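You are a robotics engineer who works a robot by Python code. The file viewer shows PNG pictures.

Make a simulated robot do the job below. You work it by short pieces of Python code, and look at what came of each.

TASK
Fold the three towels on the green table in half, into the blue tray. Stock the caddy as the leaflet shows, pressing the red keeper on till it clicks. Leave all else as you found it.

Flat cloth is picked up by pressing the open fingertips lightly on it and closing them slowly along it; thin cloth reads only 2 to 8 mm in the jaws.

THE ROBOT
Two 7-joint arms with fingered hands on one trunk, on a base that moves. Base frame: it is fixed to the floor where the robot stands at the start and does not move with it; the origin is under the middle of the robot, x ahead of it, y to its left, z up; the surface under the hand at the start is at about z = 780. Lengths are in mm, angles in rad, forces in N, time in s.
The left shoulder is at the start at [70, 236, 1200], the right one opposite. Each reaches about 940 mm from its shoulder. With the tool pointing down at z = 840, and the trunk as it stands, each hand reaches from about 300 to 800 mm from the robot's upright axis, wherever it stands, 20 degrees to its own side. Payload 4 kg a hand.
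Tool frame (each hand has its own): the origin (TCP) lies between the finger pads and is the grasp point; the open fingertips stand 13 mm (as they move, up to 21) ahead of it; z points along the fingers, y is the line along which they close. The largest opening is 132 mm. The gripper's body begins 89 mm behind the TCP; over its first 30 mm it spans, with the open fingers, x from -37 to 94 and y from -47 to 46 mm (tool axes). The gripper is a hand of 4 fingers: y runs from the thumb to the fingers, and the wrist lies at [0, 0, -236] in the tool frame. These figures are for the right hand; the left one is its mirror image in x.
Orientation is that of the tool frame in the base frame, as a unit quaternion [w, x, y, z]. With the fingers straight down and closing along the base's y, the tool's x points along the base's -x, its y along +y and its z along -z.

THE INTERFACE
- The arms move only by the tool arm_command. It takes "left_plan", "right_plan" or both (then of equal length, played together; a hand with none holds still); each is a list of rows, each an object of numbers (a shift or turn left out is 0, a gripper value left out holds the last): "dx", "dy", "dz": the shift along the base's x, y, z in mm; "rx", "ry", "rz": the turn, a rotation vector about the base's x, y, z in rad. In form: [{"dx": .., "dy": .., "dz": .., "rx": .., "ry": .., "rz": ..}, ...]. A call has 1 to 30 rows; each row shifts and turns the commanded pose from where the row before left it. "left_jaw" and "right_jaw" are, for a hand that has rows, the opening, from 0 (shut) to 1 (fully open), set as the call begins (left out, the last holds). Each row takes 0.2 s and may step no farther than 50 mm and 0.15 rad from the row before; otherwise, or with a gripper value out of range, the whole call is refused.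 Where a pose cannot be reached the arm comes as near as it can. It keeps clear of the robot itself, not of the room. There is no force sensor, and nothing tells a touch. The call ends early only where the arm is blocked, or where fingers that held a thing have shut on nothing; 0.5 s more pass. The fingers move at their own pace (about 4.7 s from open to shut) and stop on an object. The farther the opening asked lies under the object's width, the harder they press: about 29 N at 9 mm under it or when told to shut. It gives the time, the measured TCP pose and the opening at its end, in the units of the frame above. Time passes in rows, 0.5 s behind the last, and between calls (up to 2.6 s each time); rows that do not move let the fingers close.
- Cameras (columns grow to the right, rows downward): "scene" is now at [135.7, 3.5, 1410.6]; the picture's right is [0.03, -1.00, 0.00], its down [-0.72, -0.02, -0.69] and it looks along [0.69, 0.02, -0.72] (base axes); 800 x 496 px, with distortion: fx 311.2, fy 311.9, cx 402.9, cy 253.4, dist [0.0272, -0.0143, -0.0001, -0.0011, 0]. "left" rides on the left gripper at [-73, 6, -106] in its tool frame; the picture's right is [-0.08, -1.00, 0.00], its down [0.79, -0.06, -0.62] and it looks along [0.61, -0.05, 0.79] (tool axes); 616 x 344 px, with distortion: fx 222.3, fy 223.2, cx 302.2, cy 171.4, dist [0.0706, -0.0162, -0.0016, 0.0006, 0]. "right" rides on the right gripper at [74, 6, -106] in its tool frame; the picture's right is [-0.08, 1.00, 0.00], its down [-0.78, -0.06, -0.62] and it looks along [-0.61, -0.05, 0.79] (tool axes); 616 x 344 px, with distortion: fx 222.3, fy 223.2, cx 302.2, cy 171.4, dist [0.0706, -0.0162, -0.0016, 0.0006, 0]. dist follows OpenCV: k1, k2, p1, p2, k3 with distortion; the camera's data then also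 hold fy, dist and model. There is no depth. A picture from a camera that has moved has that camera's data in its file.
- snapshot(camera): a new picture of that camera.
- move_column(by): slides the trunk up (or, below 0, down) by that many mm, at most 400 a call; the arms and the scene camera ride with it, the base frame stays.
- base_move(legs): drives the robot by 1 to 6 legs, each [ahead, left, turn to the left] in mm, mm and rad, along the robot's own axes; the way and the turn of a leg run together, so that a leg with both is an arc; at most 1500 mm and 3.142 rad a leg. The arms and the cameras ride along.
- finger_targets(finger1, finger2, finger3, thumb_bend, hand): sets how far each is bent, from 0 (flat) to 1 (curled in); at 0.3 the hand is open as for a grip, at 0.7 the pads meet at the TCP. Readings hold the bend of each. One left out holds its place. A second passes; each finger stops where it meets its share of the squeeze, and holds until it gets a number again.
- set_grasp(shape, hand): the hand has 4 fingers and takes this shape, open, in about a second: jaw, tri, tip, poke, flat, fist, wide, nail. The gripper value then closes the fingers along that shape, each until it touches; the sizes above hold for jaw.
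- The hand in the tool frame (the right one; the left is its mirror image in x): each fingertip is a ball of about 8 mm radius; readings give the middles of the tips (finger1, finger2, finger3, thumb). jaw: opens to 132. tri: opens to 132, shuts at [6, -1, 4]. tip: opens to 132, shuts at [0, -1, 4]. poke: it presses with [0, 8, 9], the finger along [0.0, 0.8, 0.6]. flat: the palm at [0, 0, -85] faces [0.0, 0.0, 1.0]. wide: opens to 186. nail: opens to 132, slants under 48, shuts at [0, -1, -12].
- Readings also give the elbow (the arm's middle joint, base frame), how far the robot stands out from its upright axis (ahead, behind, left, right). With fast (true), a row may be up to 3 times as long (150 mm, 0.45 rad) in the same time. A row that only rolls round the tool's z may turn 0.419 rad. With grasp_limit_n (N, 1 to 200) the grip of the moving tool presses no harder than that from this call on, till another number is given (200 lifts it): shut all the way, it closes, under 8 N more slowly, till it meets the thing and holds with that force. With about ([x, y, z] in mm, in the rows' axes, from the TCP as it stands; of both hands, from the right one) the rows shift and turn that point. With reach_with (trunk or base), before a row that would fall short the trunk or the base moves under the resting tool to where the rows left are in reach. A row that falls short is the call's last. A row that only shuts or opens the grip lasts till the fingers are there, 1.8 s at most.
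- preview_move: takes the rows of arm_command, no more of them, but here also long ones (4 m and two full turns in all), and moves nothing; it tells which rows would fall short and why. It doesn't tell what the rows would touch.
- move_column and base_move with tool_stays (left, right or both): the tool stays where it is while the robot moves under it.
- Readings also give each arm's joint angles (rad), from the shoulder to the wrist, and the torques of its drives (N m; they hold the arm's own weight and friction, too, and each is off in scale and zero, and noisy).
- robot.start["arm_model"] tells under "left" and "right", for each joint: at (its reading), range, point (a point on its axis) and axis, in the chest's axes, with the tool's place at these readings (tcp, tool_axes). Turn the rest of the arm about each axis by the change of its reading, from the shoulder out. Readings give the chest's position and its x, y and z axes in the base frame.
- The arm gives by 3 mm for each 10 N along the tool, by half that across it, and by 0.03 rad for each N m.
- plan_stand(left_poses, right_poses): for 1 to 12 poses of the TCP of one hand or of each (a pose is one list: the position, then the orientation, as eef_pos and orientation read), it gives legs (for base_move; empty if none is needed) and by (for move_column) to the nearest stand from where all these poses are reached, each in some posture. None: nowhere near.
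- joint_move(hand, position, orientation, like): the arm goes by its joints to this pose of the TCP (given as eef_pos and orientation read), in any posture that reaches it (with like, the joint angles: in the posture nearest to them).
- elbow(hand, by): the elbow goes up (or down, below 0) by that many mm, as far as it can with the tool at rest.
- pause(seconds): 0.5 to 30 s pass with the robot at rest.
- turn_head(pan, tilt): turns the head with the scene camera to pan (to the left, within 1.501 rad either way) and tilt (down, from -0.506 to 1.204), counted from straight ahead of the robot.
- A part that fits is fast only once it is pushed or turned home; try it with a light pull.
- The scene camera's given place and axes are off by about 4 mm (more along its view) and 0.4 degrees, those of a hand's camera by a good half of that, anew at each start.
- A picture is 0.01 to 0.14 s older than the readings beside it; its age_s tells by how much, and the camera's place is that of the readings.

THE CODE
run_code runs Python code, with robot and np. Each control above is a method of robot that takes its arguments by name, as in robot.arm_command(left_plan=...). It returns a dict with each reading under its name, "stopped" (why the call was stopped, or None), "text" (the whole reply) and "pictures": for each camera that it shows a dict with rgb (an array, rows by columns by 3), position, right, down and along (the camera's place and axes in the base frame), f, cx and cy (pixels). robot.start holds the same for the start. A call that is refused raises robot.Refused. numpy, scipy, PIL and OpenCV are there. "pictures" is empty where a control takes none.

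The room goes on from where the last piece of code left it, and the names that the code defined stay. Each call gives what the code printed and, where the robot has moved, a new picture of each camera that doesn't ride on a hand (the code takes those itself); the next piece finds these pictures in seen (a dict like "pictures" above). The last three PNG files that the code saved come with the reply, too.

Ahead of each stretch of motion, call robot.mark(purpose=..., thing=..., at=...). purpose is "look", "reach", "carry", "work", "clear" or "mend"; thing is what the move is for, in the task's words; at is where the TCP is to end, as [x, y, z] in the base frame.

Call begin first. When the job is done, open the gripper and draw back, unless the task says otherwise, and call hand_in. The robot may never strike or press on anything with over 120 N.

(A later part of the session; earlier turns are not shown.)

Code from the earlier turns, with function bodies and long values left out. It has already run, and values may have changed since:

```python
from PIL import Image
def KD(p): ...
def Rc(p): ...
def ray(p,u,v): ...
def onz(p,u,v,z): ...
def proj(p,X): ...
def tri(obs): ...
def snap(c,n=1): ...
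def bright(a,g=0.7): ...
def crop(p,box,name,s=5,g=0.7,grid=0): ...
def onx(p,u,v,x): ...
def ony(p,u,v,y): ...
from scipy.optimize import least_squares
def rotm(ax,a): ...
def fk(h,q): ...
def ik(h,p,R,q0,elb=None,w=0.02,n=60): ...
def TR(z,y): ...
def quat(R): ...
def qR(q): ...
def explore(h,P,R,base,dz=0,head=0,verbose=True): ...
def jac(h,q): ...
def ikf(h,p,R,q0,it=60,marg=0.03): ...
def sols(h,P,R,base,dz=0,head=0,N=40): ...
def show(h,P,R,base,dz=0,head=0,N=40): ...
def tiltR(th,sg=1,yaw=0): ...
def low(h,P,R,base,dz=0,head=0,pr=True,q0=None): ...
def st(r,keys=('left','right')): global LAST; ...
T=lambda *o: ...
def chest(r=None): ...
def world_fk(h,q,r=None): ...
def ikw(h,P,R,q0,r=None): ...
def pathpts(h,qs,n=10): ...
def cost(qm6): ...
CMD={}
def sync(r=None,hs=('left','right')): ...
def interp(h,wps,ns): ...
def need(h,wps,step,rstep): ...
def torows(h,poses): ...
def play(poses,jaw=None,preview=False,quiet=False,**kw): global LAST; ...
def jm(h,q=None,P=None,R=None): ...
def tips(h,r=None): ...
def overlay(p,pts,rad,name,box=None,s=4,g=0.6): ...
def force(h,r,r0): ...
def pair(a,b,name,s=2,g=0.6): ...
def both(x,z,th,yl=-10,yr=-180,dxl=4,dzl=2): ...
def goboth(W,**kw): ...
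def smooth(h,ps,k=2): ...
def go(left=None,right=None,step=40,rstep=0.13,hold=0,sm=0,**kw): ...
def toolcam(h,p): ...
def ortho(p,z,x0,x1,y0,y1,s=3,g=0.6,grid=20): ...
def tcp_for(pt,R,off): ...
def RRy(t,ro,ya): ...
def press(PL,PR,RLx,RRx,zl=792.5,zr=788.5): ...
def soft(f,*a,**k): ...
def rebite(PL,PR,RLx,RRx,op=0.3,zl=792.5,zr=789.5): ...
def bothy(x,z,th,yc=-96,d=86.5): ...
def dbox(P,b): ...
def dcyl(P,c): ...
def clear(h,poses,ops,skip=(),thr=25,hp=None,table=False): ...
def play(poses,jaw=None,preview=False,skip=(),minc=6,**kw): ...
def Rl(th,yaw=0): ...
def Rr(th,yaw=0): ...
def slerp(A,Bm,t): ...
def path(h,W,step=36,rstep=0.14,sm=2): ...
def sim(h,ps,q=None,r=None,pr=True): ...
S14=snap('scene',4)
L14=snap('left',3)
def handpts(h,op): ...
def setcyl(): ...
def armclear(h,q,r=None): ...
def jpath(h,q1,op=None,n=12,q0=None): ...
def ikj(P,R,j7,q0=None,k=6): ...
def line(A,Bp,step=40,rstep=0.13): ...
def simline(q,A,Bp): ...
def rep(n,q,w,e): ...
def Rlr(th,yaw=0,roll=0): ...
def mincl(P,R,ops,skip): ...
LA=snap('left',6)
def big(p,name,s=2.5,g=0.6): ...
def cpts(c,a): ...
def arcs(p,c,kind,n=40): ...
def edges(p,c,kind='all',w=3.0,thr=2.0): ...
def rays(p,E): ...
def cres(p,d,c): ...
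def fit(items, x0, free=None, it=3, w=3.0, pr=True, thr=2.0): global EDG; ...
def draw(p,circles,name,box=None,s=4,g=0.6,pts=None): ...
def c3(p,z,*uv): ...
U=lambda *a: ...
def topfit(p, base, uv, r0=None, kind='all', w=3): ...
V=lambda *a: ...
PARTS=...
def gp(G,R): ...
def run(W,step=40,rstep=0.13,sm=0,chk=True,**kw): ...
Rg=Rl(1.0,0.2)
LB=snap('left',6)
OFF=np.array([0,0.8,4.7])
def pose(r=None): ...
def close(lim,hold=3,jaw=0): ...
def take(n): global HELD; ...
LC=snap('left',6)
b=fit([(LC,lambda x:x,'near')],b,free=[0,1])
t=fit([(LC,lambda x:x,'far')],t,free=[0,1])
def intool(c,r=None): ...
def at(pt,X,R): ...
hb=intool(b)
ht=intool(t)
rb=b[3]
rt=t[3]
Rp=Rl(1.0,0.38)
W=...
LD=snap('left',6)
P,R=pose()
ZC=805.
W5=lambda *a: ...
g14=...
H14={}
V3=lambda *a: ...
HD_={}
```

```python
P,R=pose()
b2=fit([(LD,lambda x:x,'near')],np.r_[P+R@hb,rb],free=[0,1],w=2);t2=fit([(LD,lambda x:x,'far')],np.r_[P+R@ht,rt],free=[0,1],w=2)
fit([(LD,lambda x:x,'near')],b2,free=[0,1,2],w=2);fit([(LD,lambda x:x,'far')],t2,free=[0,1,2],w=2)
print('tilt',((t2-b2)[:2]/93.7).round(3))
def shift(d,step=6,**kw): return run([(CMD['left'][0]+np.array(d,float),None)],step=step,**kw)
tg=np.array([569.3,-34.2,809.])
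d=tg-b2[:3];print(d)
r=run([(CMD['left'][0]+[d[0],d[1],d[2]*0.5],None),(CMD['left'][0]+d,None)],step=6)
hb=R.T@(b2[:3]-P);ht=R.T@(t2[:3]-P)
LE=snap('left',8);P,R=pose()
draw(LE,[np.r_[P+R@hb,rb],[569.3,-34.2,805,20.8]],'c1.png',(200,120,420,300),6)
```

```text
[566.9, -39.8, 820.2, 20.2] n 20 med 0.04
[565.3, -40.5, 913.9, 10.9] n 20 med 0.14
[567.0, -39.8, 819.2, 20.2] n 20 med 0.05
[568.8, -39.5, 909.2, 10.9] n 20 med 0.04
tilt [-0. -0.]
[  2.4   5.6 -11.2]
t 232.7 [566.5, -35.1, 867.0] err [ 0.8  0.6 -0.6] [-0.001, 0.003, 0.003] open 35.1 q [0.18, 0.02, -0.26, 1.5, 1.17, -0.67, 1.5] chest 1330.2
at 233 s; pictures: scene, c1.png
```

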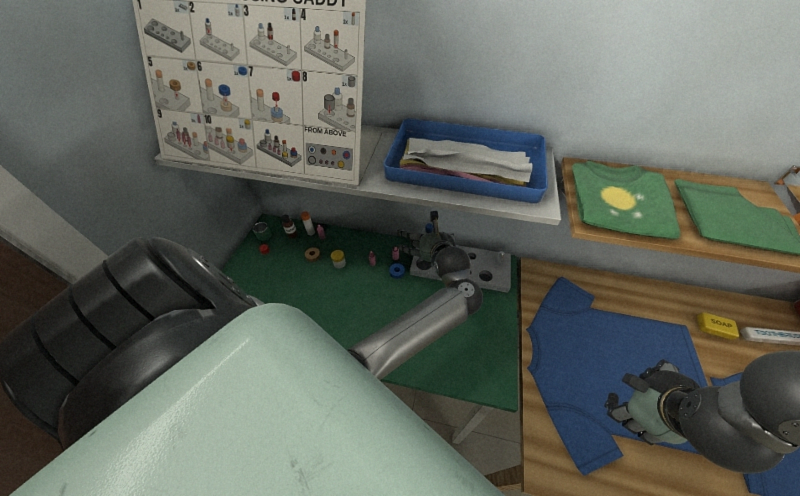

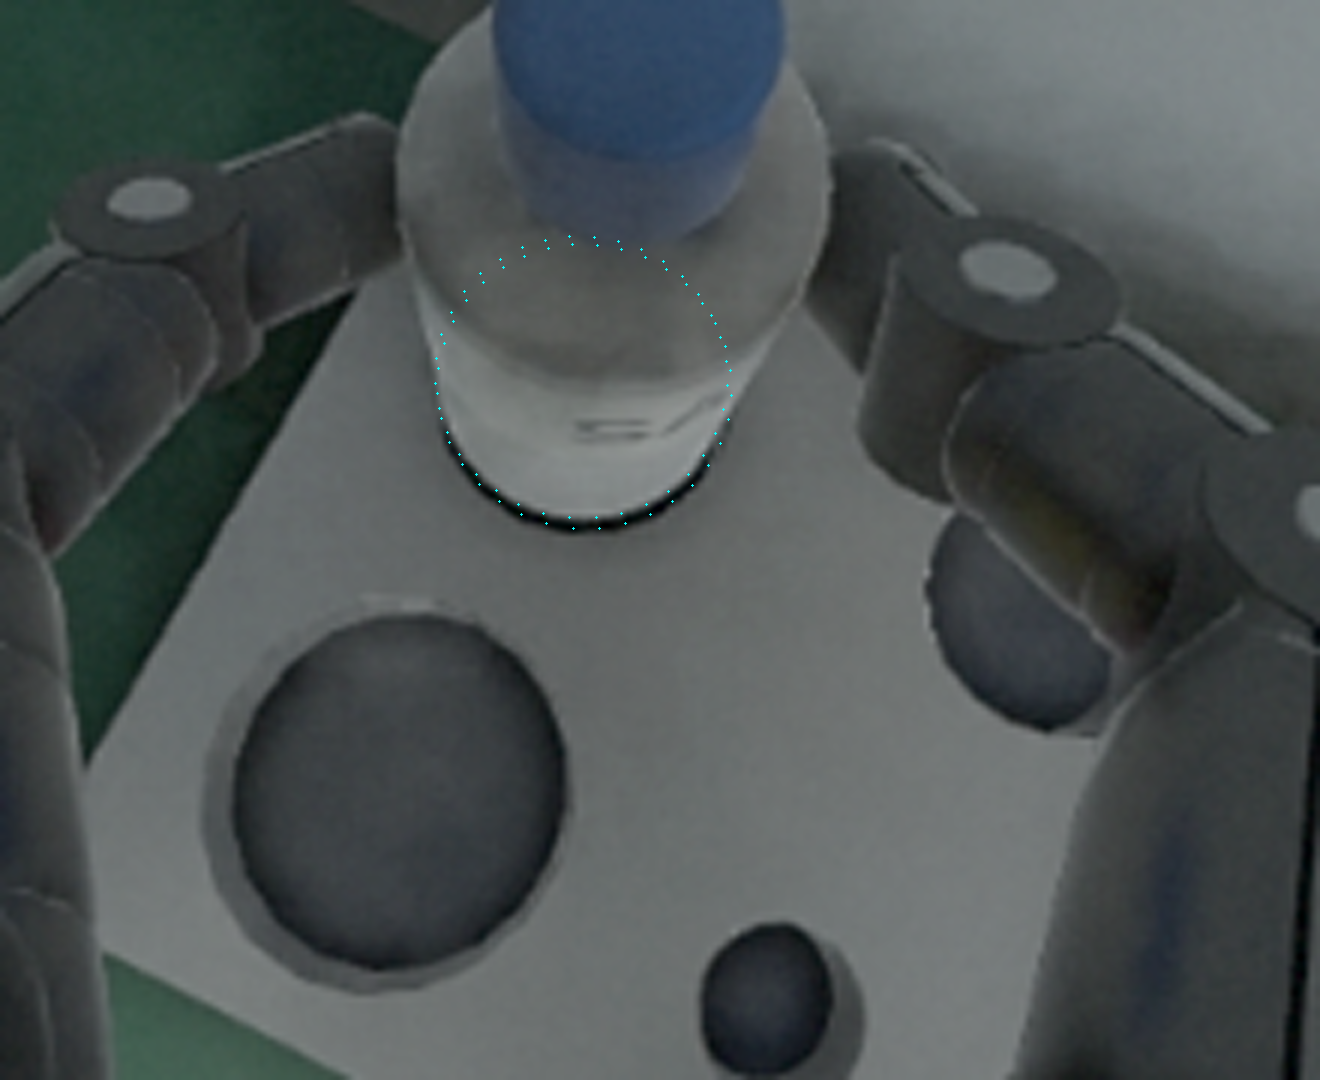

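```python
def circE(p,E,z,r=None):
    d=rays(p,E);X=np.array(p['position'])+d*((z-p['position'][2])/d[:,2])[:,None];c0=np.r_[X[:,:2].mean(0),z,10]
    s=least_squares(lambda y:cres(p,d,[y[0],y[1],z,y[2] if r is None else r]),[c0[0]+5,c0[1],15]);return np.r_[s.x[:2],z,s.x[2] if r is None else r]
cu=fit([(LE,lambda x:x,'all')],HD_['cup'],free=[0,1,3],w=1.5)
bo=fit([(LE,lambda x:x,[(60,250)])],np.r_[cu[:2],786,cu[3]],free=[2],w=2)
v1=fit([(LE,lambda x:x,[(-80,100)])],HD_['v1'],free=[0,1],w=1.5)
r0=LAST
r=shift([0,0,-9],step=3);print(force('left',r,r0))
LF=snap('left',6);P,R=pose()
draw(LF,[np.r_[P+R@hb,rb],[569.3,-34.2,805,20.8],np.r_[P+R@ht,rt]],'c1.png',(200,90,420,270),6)
```

```text
[510.2, -33.7, 805.0, 22.6] n 38 med 0.19
[510.2, -33.7, 786.0, 22.6] n 21 med 0.18
[507.2, -89.2, 805.0, 10.0] n 20 med 0.18
  clearance left {'vCn': (14.8, 8, [24.0, 99.0, -10.0])}
t 233.9 [566.9, -35.9, 858.4] err [ 1.2 -0.2 -0.2] [-0.003, 0.003, 0.002] open 35.1 q [0.17, 0.02, -0.26, 1.48, 1.14, -0.65, 1.53] chest 1330.2
[-0.8  0.9  0.4]
at 234 s; pictures: scene, c1.png
```

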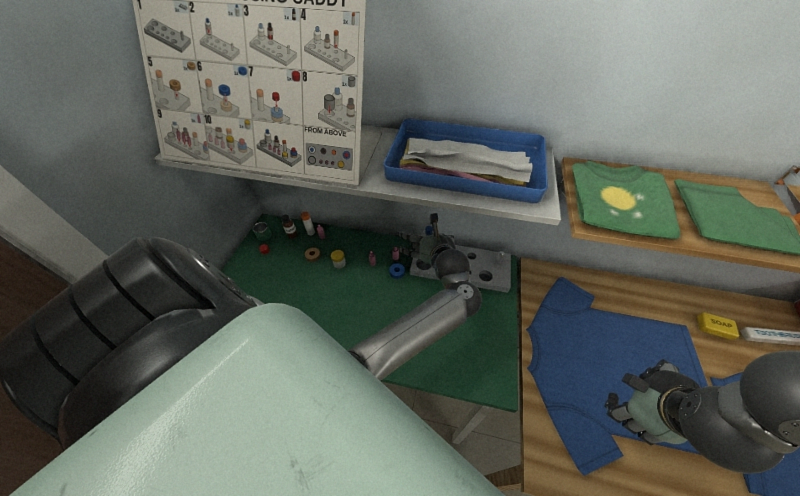

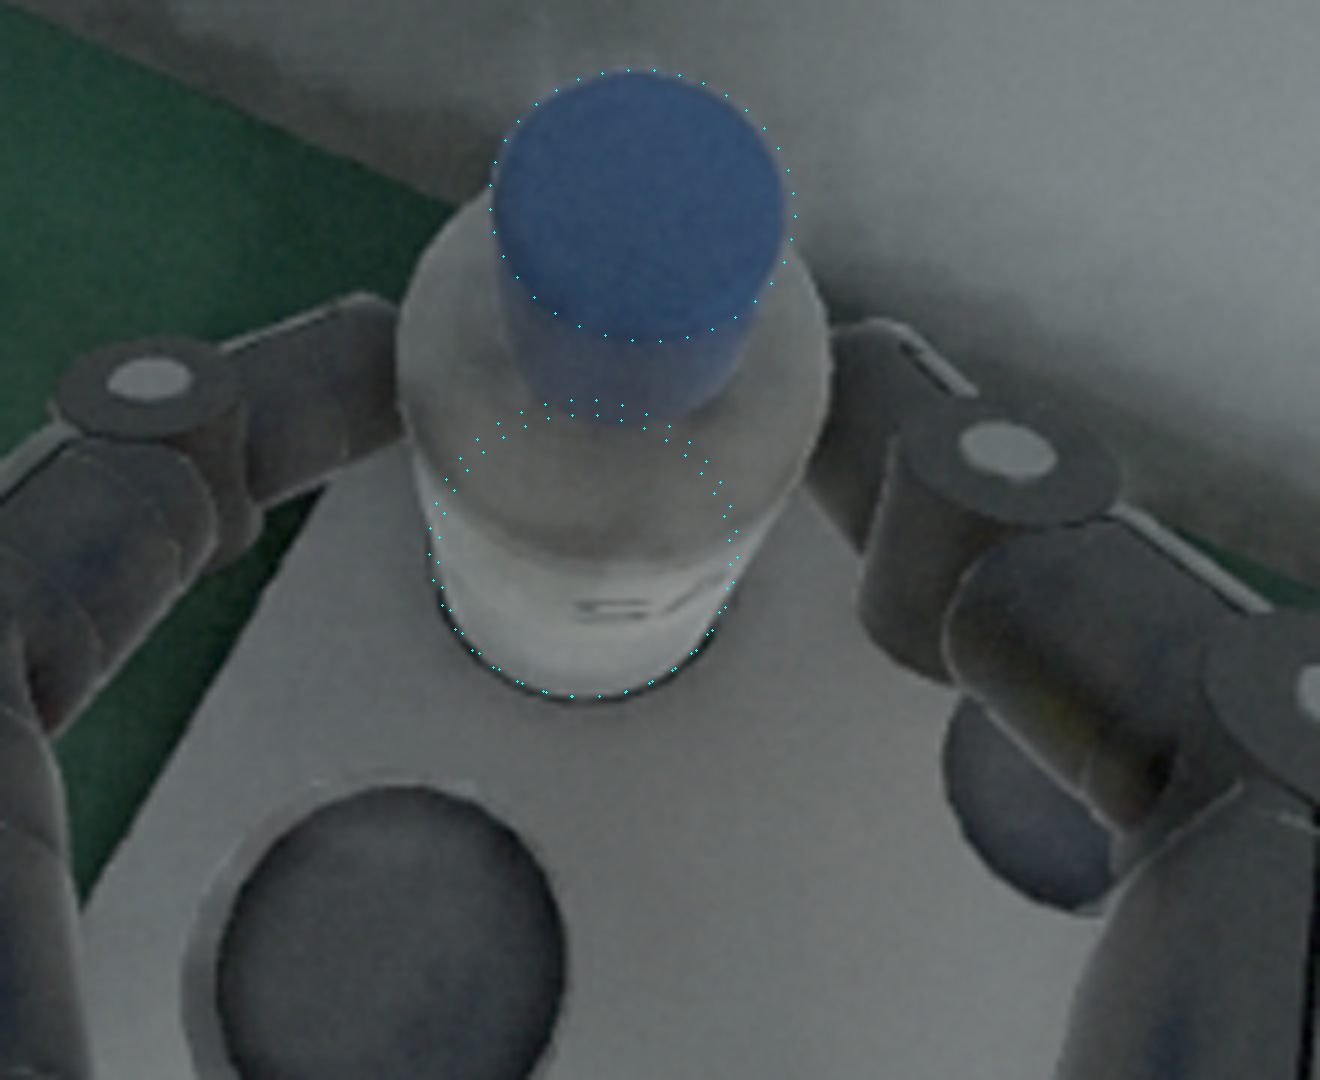

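```python
r=shift([0,0,-13.5],step=4.5);print(force('left',r,r0))
LG=snap('left',4);P,R=pose()
a=draw(LG,[np.r_[P+R@hb,rb],np.r_[P+R@ht,rt]],None,(220,90,400,230),4)
x,y=552.3,395.5
a2=draw(LA,[[x,y,780+h,r_] for h,r_ in((20,16),(45,16),(55,16),(62,10))],None,(80,0,220,90),6)
Image.fromarray(a).save('c1.png');Image.fromarray(a2).save('c2.png')
draw(S14,[[x+2,y+6,780+h,r_] for h,r_ in((0,16),(80,9))]+[[576,347,780+h,12] for h in(0,84)],'c3.png',(250,200,340,260),12)
b_=np.array([573.3,342.6,780,12])
topfit(LB,b_,V3((259,65),(330,5),(420,45),(345,105)),kind='far',w=2);topfit(LB,b_,V3((350,172),(400,181),(460,140)),kind='near',w=2)
topfit(LB,np.array([552.3,396.5,780,16]),V3((15,225),(115,276),(228,205)),kind='near',w=2)
```

```text
clearance left {'vCn': (14.0, 8, [24.0, 99.0, -10.0]), 'vC': (10.9, 8, [24.0, 99.0, -10.0])}
t 234.8 [566.1, -35.8, 846.2] err [ 0.4 -0.1  1.1] [-0.002, -0.002, 0.002] open 34.3 q [0.17, 0.01, -0.26, 1.45, 1.11, -0.63, 1.57] chest 1330.3
[ 1.8 -0.1  3.5]
  guess [573.8 341.9 863.   12.1] top [573.2 342.7 863.1] r 11.3 h 83.1
  guess [573.4 342.8 847.5  11.7] top [573.1 342.7 849.1] r 12.9 h 69.1
  guess [552.2 396.6 833.5  18.5] top [551.9 396.7 831.6] r 16.9 h 51.6
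at 235 s; pictures: scene, c1.png, c2.png, c3.png
```

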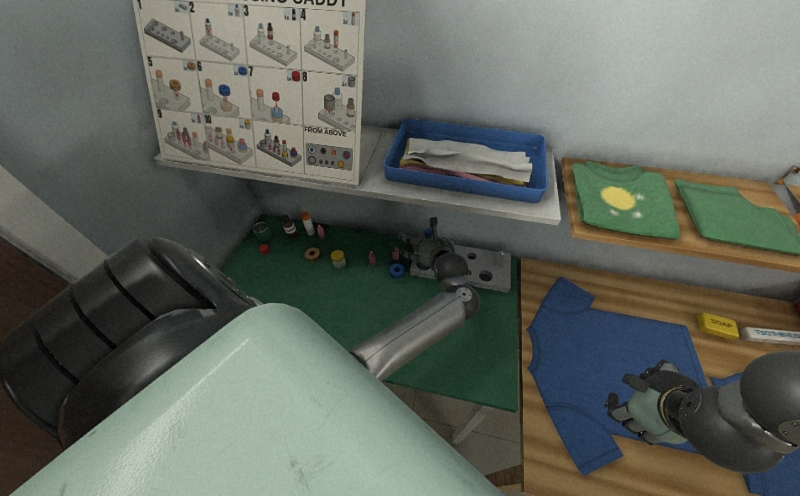

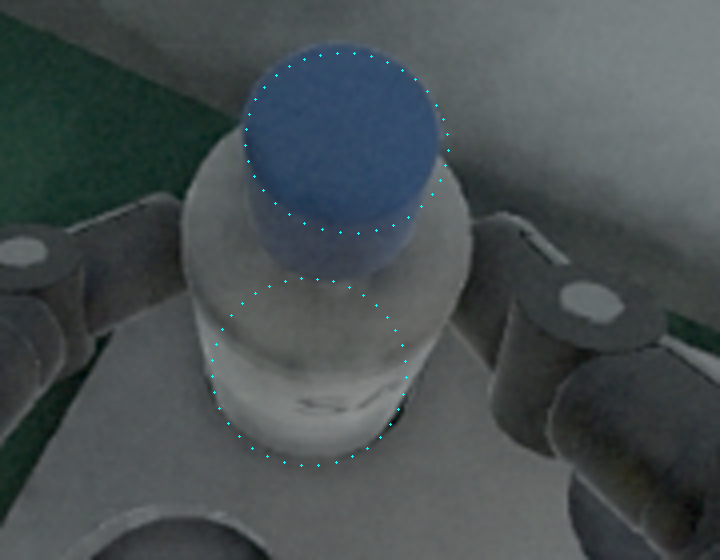

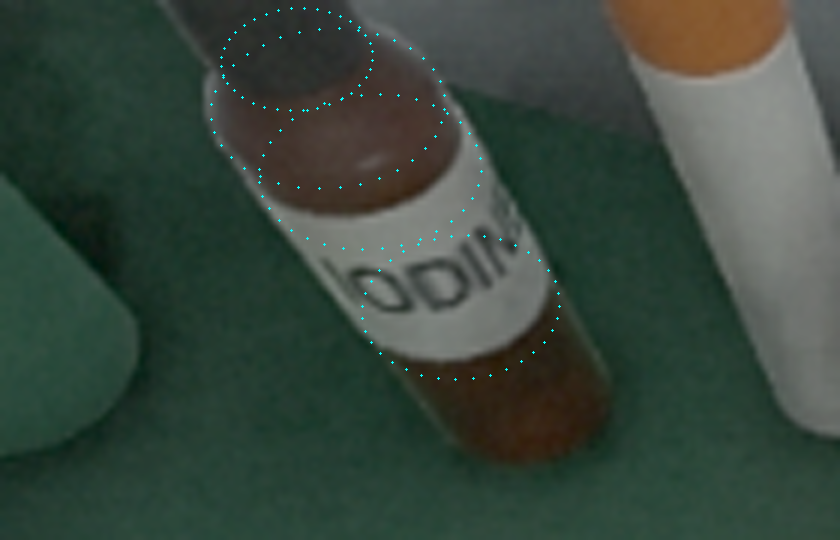

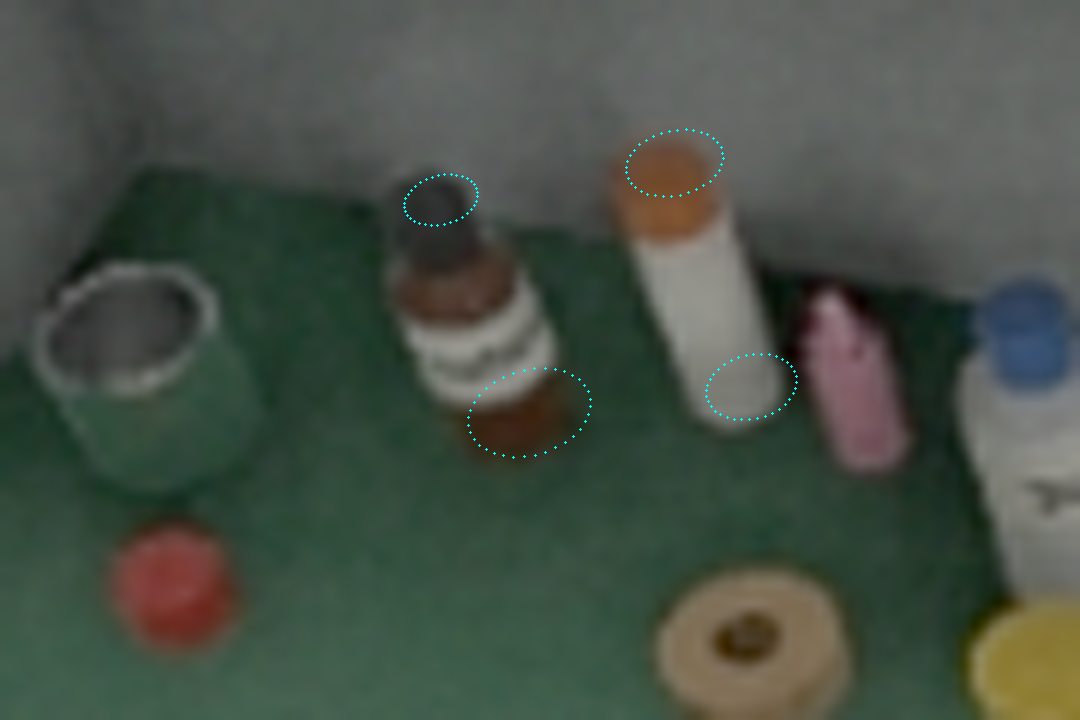

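```python
def back(d,up,R=None):
    P,R0=CMD['left'];f=R0[:,2].copy();f[2]=0;f/=np.linalg.norm(f);return (P-d*f+[0,0,up],R)
robot.mark(purpose='clear',thing='saline bottle',at=back(60,40)[0].round().tolist())
r=run([back(0,0.5),back(0.5,1),back(8,5),back(60,40)],step=[5,5,5,26],jaw=0.41,grasp_limit_n=200)
LH=snap('left',6)
PARTS['saline']=(569.3,-34.2,20.1,94,788);PARTS['iodine']=(552.3,396,16,81);PARTS['tube']=(573.3,342.3,12.6,83);setcyl()
sk=('iodine','iodinen')
print([(ya,mincl(gp([552.3,396,851],Rl(1.0,ya))[0],Rl(1.0,ya),[20,38],sk)) for ya in(-0.2,0,0.1,0.2,0.3,0.4)])
draw(LH,[[569.3,-34.2,788+93.7,10.6],[569.3,-34.2,805,20.8]],'h.png',s=3)
Rg=Rl(1.0,0.15)
W=[gp([485,150,890],Rl(1.0,0.25)),gp([495,370,880],Rg),gp([552.3,396,851],Rg)]
run(W,step=[42,42,14],sm=2,jaw=0.29,skip=sk,preview=True)
```

```text
clearance left {'vC': (11.0, 0, [24.0, 99.0, -10.0]), 'vCn': (14.0, 2, [24.0, 99.0, -10.0])}
t 237.9 [510.9, -57.6, 884.2] err [ 0.9  0.4 -0.9] [-0.001, 0.001, 0.003] open 53.8 q [0.09, -0.11, -0.28, 1.66, 1.28, -0.57, 1.32] chest 1330.7
[(-0.2, 'cup:12'), (0, 'tube:11'), (0.1, 'tube:9'), (0.2, 'tube:8'), (0.3, 'tube:6'), (0.4, 'tube:4')]
  arm {'handle': 8, 'post': 23} mg 0.25 [-0.58, 0.64, 0.57, 1.52, -0.18, -0.31, 2.48]
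  clearance left {'tube': (1.9, 47, [0.0, -36.0, 4.0]), 'cup': (11.9, 47, [24.0, 99.0, -10.0])}
every row is in reach
left fingertips at the last pose, as now bent (base frame): [[536.0, 496.0, 879.0], [548.0, 429.0, 850.0], [512.0, 492.0, 840.0], [557.0, 358.0, 851.0]]
at 238 s; pictures: scene, h.png
```

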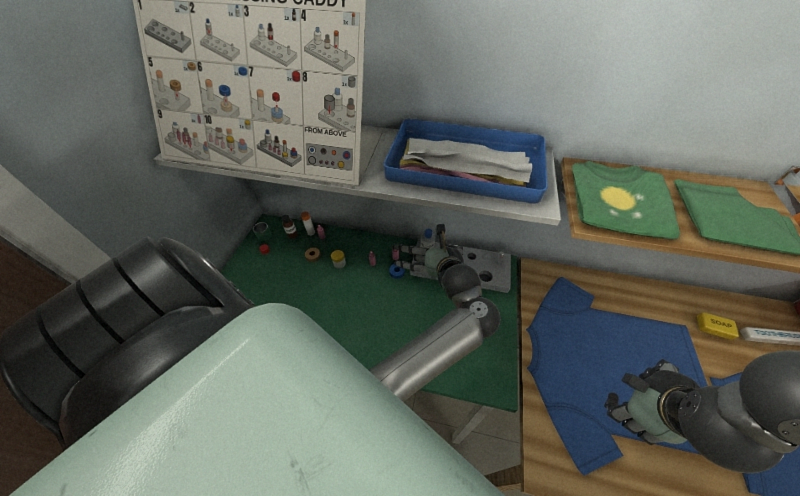

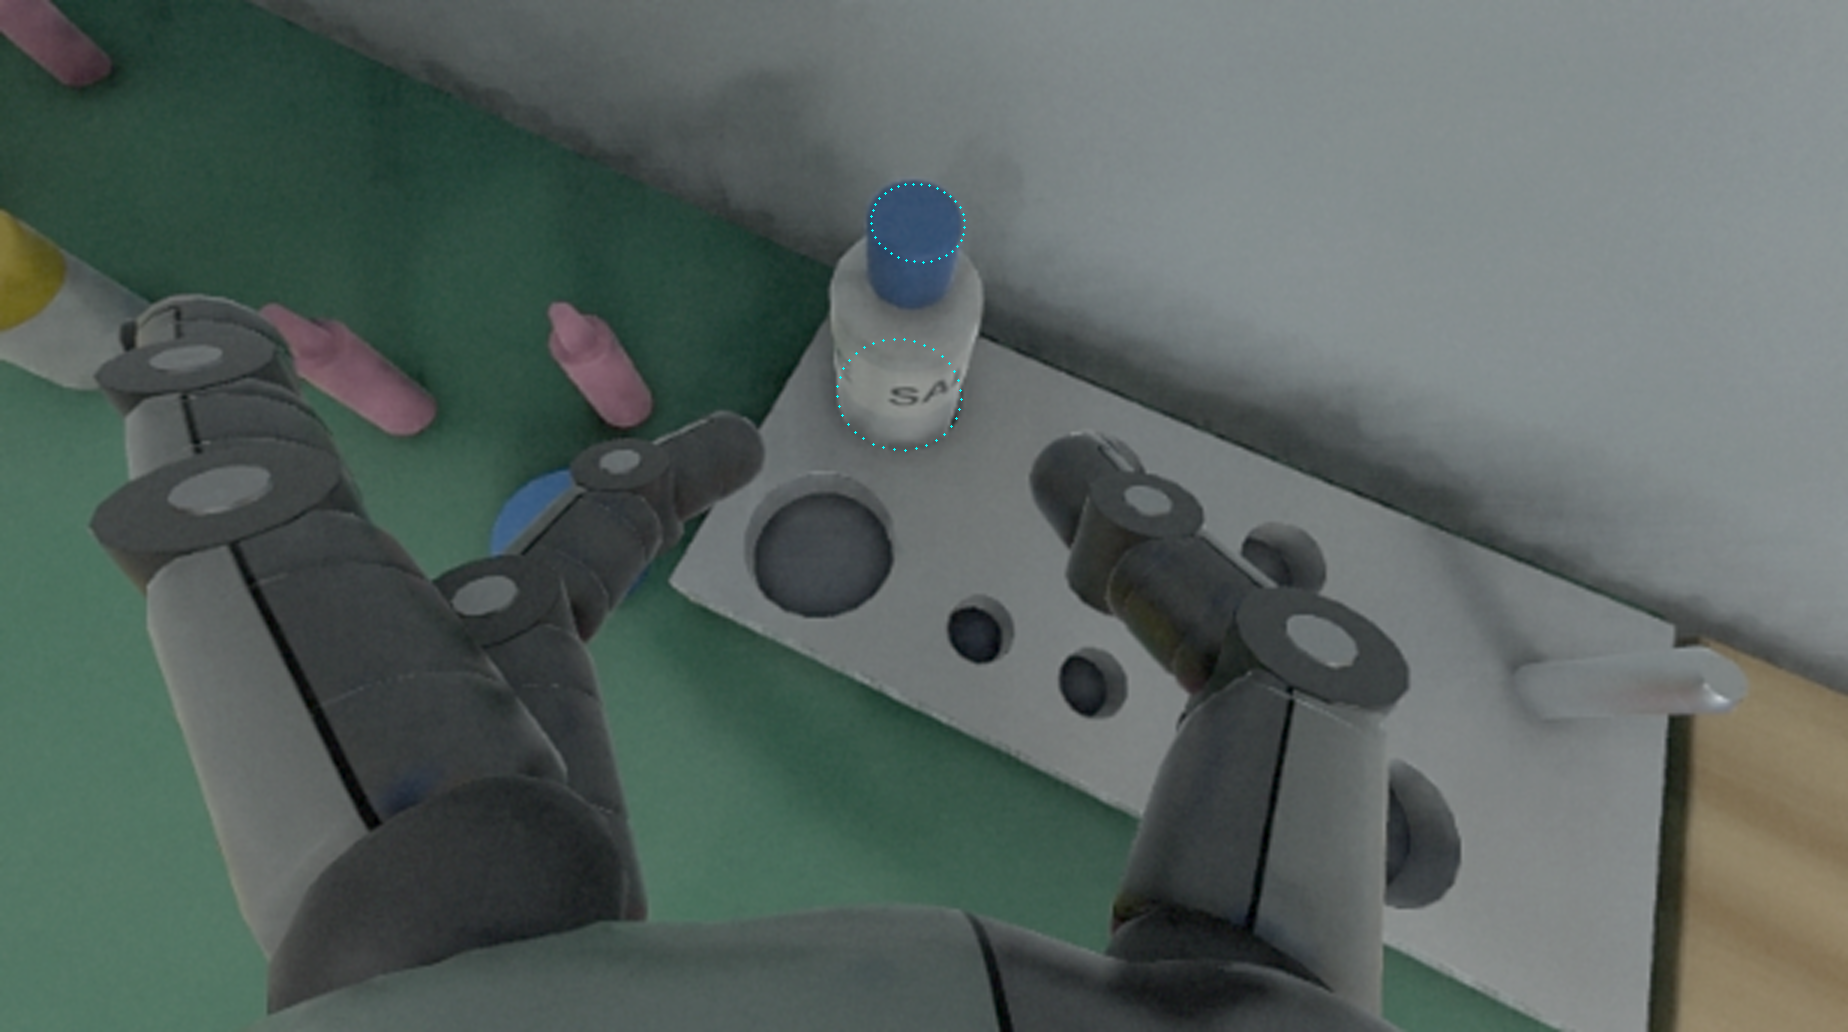

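```python
robot.mark(purpose='reach',thing='iodine bottle',at=[549,395,853])
Rg=Rl(1.0,0.15)
r=run([gp([490,140,888],Rl(1.0,0.28)),gp([505,345,885],Rl(1.0,0.2))],step=44,sm=1,jaw=0.26)
print(r['left_elbow'])
LI=snap('left',6)
bi=fit([(LI,lambda x:x,'near')],[552.3,396,780,16],free=[0,1,3])
draw(LI,[bi,np.r_[bi[:2],861,9.5],np.r_[bi[:2],842,9.5]],'h.png',s=3)
run([gp([530,388,868],Rg),gp([552.3,396,851],Rg)],step=[20,10],sm=1,skip=sk,preview=True)
```

```text
t 241.0 [502.1, 343.4, 886.7] err [ 0.8 -0.  -0.8] [-0.001, 0.002, 0.003] open 34.3 q [-0.63, 0.42, 0.66, 1.85, -0.19, -0.54, 2.37] chest 1331.0
[-49.9, 307.9, 1066.1]
[551.6, 396.0, 780.0, 16.1] n 17 med 0.41
  arm {'handle': 11} mg 0.54 [-0.51, 0.55, 0.65, 1.52, -0.26, -0.34, 2.37]
  clearance left {'tube': (10.3, 17, [0.0, -27.0, 4.0]), 'cup': (11.9, 17, [24.0, 99.0, -10.0])}
every row is in reach
left fingertips at the last pose, as now bent (base frame): [[537.0, 495.0, 878.0], [550.0, 420.0, 850.0], [513.0, 491.0, 839.0], [556.0, 368.0, 851.0]]
at 241 s; pictures: scene, h.png
```

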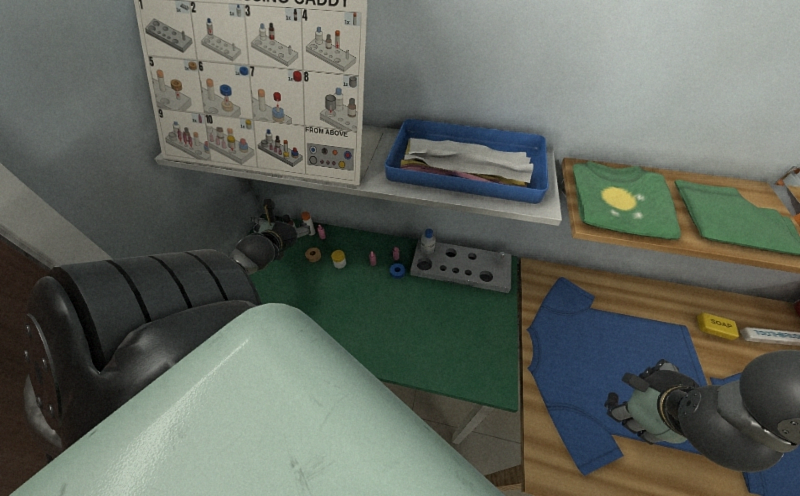

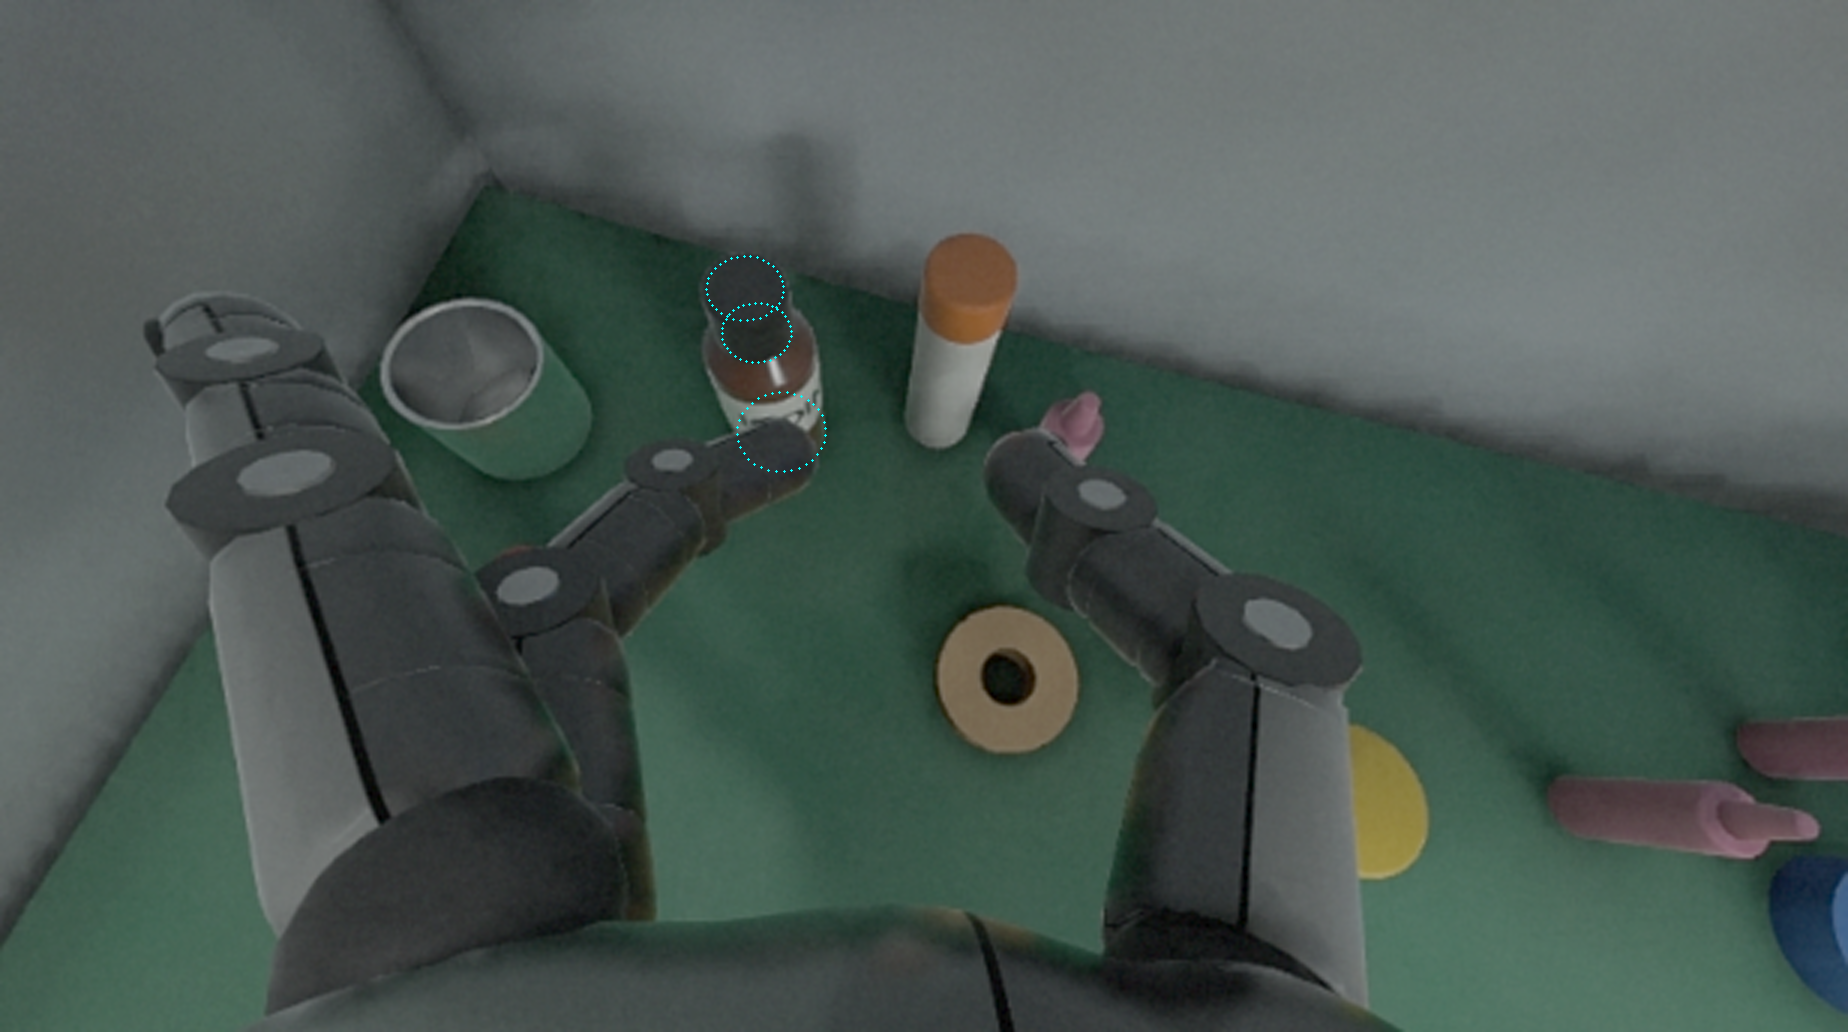

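```python
r=run([gp([528,390,868],Rg),gp([552.2,396.6,851],Rg)],step=[24,10],sm=1,skip=sk);print(r['left_elbow'])
LJ=snap('left',6)
bi=fit([(LJ,lambda x:x,'near')],[552.3,396,780,16],free=[0,1,3],thr=1.2)
ti=fit([(LJ,lambda x:x,'far')],[552.3,396,861,10.5],free=[0,1,3],thr=1.0)
draw(LJ,[bi,ti],'c1.png',(200,90,420,240),6,g=0.5)
def gapmid():
    P,R=pose();return P+R@OFF
print(gapmid())
```

```text
arm {'handle': 10} mg 0.54 [-0.51, 0.56, 0.65, 1.52, -0.26, -0.34, 2.37]
  clearance left {'tube': (10.9, 20, [0.0, -27.0, 4.0]), 'cup': (11.9, 20, [24.0, 99.0, -10.0])}
t 242.9 [549.4, 395.1, 852.7] err [ 1.  -0.1 -0.8] [-0.001, -0.0, 0.002] open 34.3 q [-0.52, 0.55, 0.66, 1.53, -0.26, -0.34, 2.37] chest 1329.8
[6.1, 324.2, 1068.9]
[558.8, 397.1, 780.0, 18.9] n 20 med 0.07
[551.5, 395.9, 861.0, 10.5] n 20 med 0.12
[553.2 396.5 850.2]
at 243 s; pictures: scene, c1.png
```

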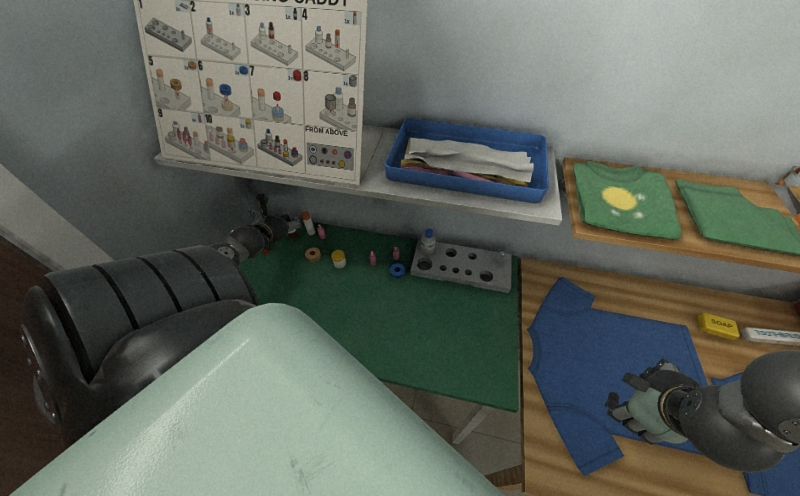

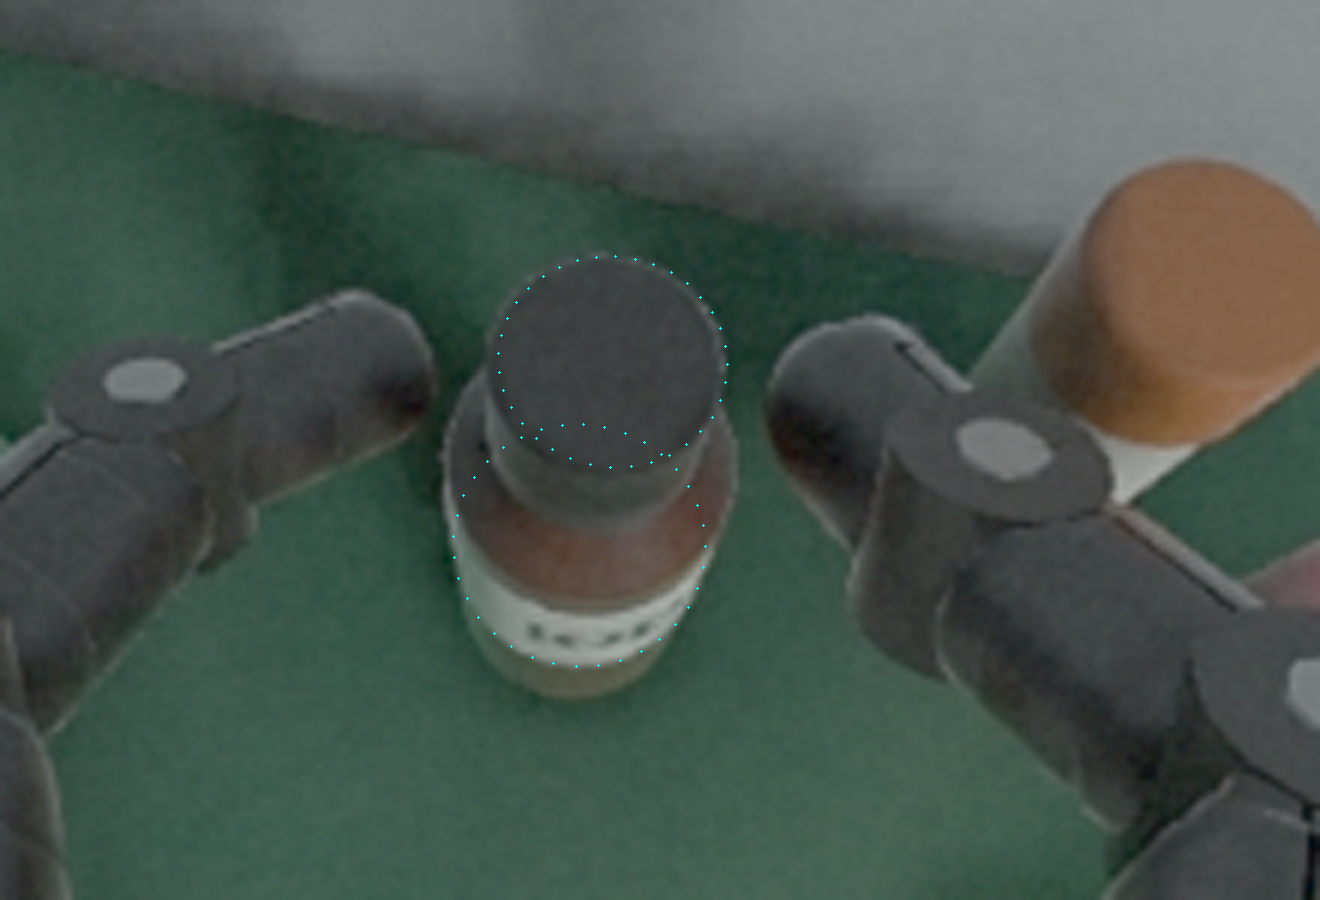

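```python
take('iodine')
r=run([(CMD['left'][0]+[-1.2,0,0],None)],hold=3,jaw=0.05,grasp_limit_n=12)
LK=snap('left',8)
bi=fit([(LK,lambda x:x,'near')],[551.7,396.2,780,16],free=[0,1,3],thr=0.8,w=1.5)
li=fit([(LK,lambda x:x,'near')],[551.7,396.2,803,16.1],free=[0,1],w=2)
ui=fit([(LK,lambda x:x,'near')],[551.7,396.2,830.5,16.1],free=[0,1],w=2)
ti=fit([(LK,lambda x:x,'far')],[551.7,396.2,861,10.5],free=[0,1,3],thr=1.0)
draw(LK,[bi,ti,li,ui],'c1.png',(220,110,400,230),7,g=0.5)
```

```text
arm {'handle': 14} mg 0.63 [-0.52, 0.55, 0.66, 1.53, -0.26, -0.34, 2.37]
  clearance left {'tube': (11.1, 0, [0.0, -27.0, 4.0]), 'cup': (11.9, 0, [24.0, 99.0, -10.0])}
t 244.1 [547.6, 394.9, 852.6] err [ 0.4 -0.3 -0.9] [-0.0, 0.0, 0.005] open 19.5 q [-0.52, 0.55, 0.66, 1.53, -0.26, -0.34, 2.37] chest 1329.8
[549.1, 396.5, 780.0, 15.0] n 19 med 0.11
[549.7, 396.3, 803.0, 16.1] n 20 med 0.10
[549.2, 396.8, 830.5, 16.1] n 20 med 0.19
[550.0, 396.3, 861.0, 10.0] n 20 med 0.22
at 244 s; pictures: scene, c1.png
```

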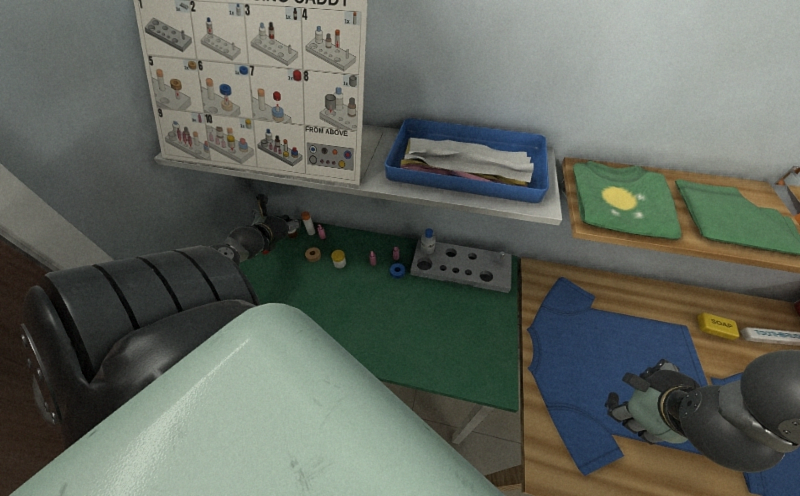

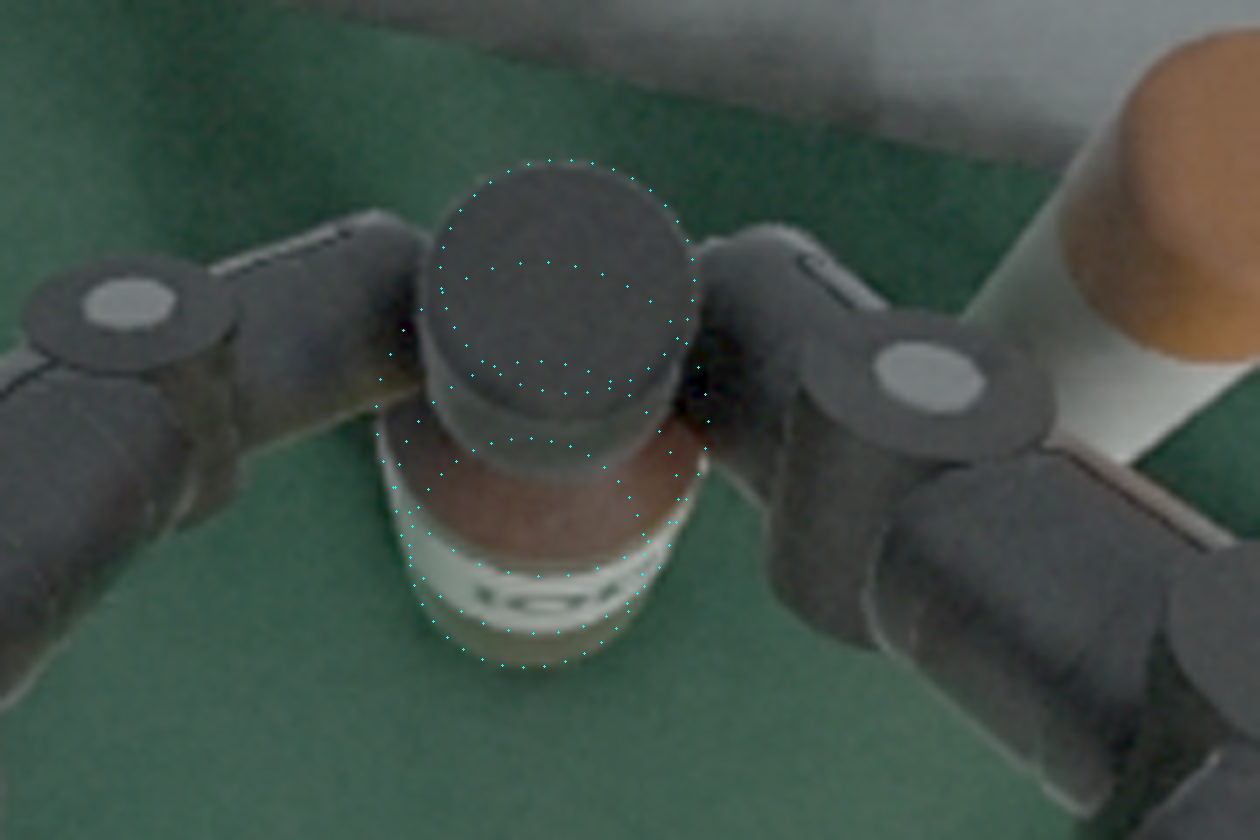

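```python
_hp2=handpts;HP=[]
def handpts(h,op):
    H=_hp2(h,op)
    return np.vstack([H,HP]) if len(HP) and h=='left' else H
def hold_model(base,r_,h):
    global HP,hb,rb
    P,R=pose();hb=R.T@(np.array(base[:3])-P);rb=r_;HP=[]
    for z in np.linspace(2,h-2,max(2,int(h/12))):
        for a in np.linspace(0,2*np.pi,10,endpoint=False):
            HP.append(np.r_[R.T@(np.array(base[:3])+[(r_-2)*np.cos(a),(r_-2)*np.sin(a),z]-P),2])
hold_model([549.7,396.4,780],15.6,58);hl=intool(li)
Rp=Rl(1.0,0.25)
robot.mark(purpose='carry',thing='iodine bottle',at=at(hb,[568.7,-104.5,788],Rp)[0].round().tolist())
W=[at(hb,[549.5,396.6,792],Rg),at(hb,[520,388,835],Rg),at(hb,[510,300,860],Rl(1.0,0.18)),at(hb,[515,-60,858],Rp),at(hb,[562,-104,840],Rp),at(hb,[568.7,-104.5,813],Rp)]
r=run(W,step=[7,22,34,42,26,11],sm=1,minc=5)
LL=snap('left',8);P,R=pose()
draw(LL,[np.r_[P+R@hb,rb],[568.7,-104.5,805,16.8]],'c1.png',(180,100,440,320),5,g=0.5)
```

```text
arm {'handle': 10} mg 0.10 [0.25, 0.02, -0.4, 1.47, 1.17, -0.72, 1.5]
  clearance left {'cup': (13.8, 0, [24.0, 99.0, -10.0]), 'caddy': (8.0, 68, [61.0, -11.0, 35.0])}
t 249.8 [567.5, -106.3, 885.3] err [ 0.7 -0.1 -0.3] [0.002, -0.0, 0.002] open 18.7 q [0.21, -0.11, -0.23, 1.5, 1.09, -0.6, 1.37] chest 1330.9
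at 250 s; pictures: scene, c1.png
```

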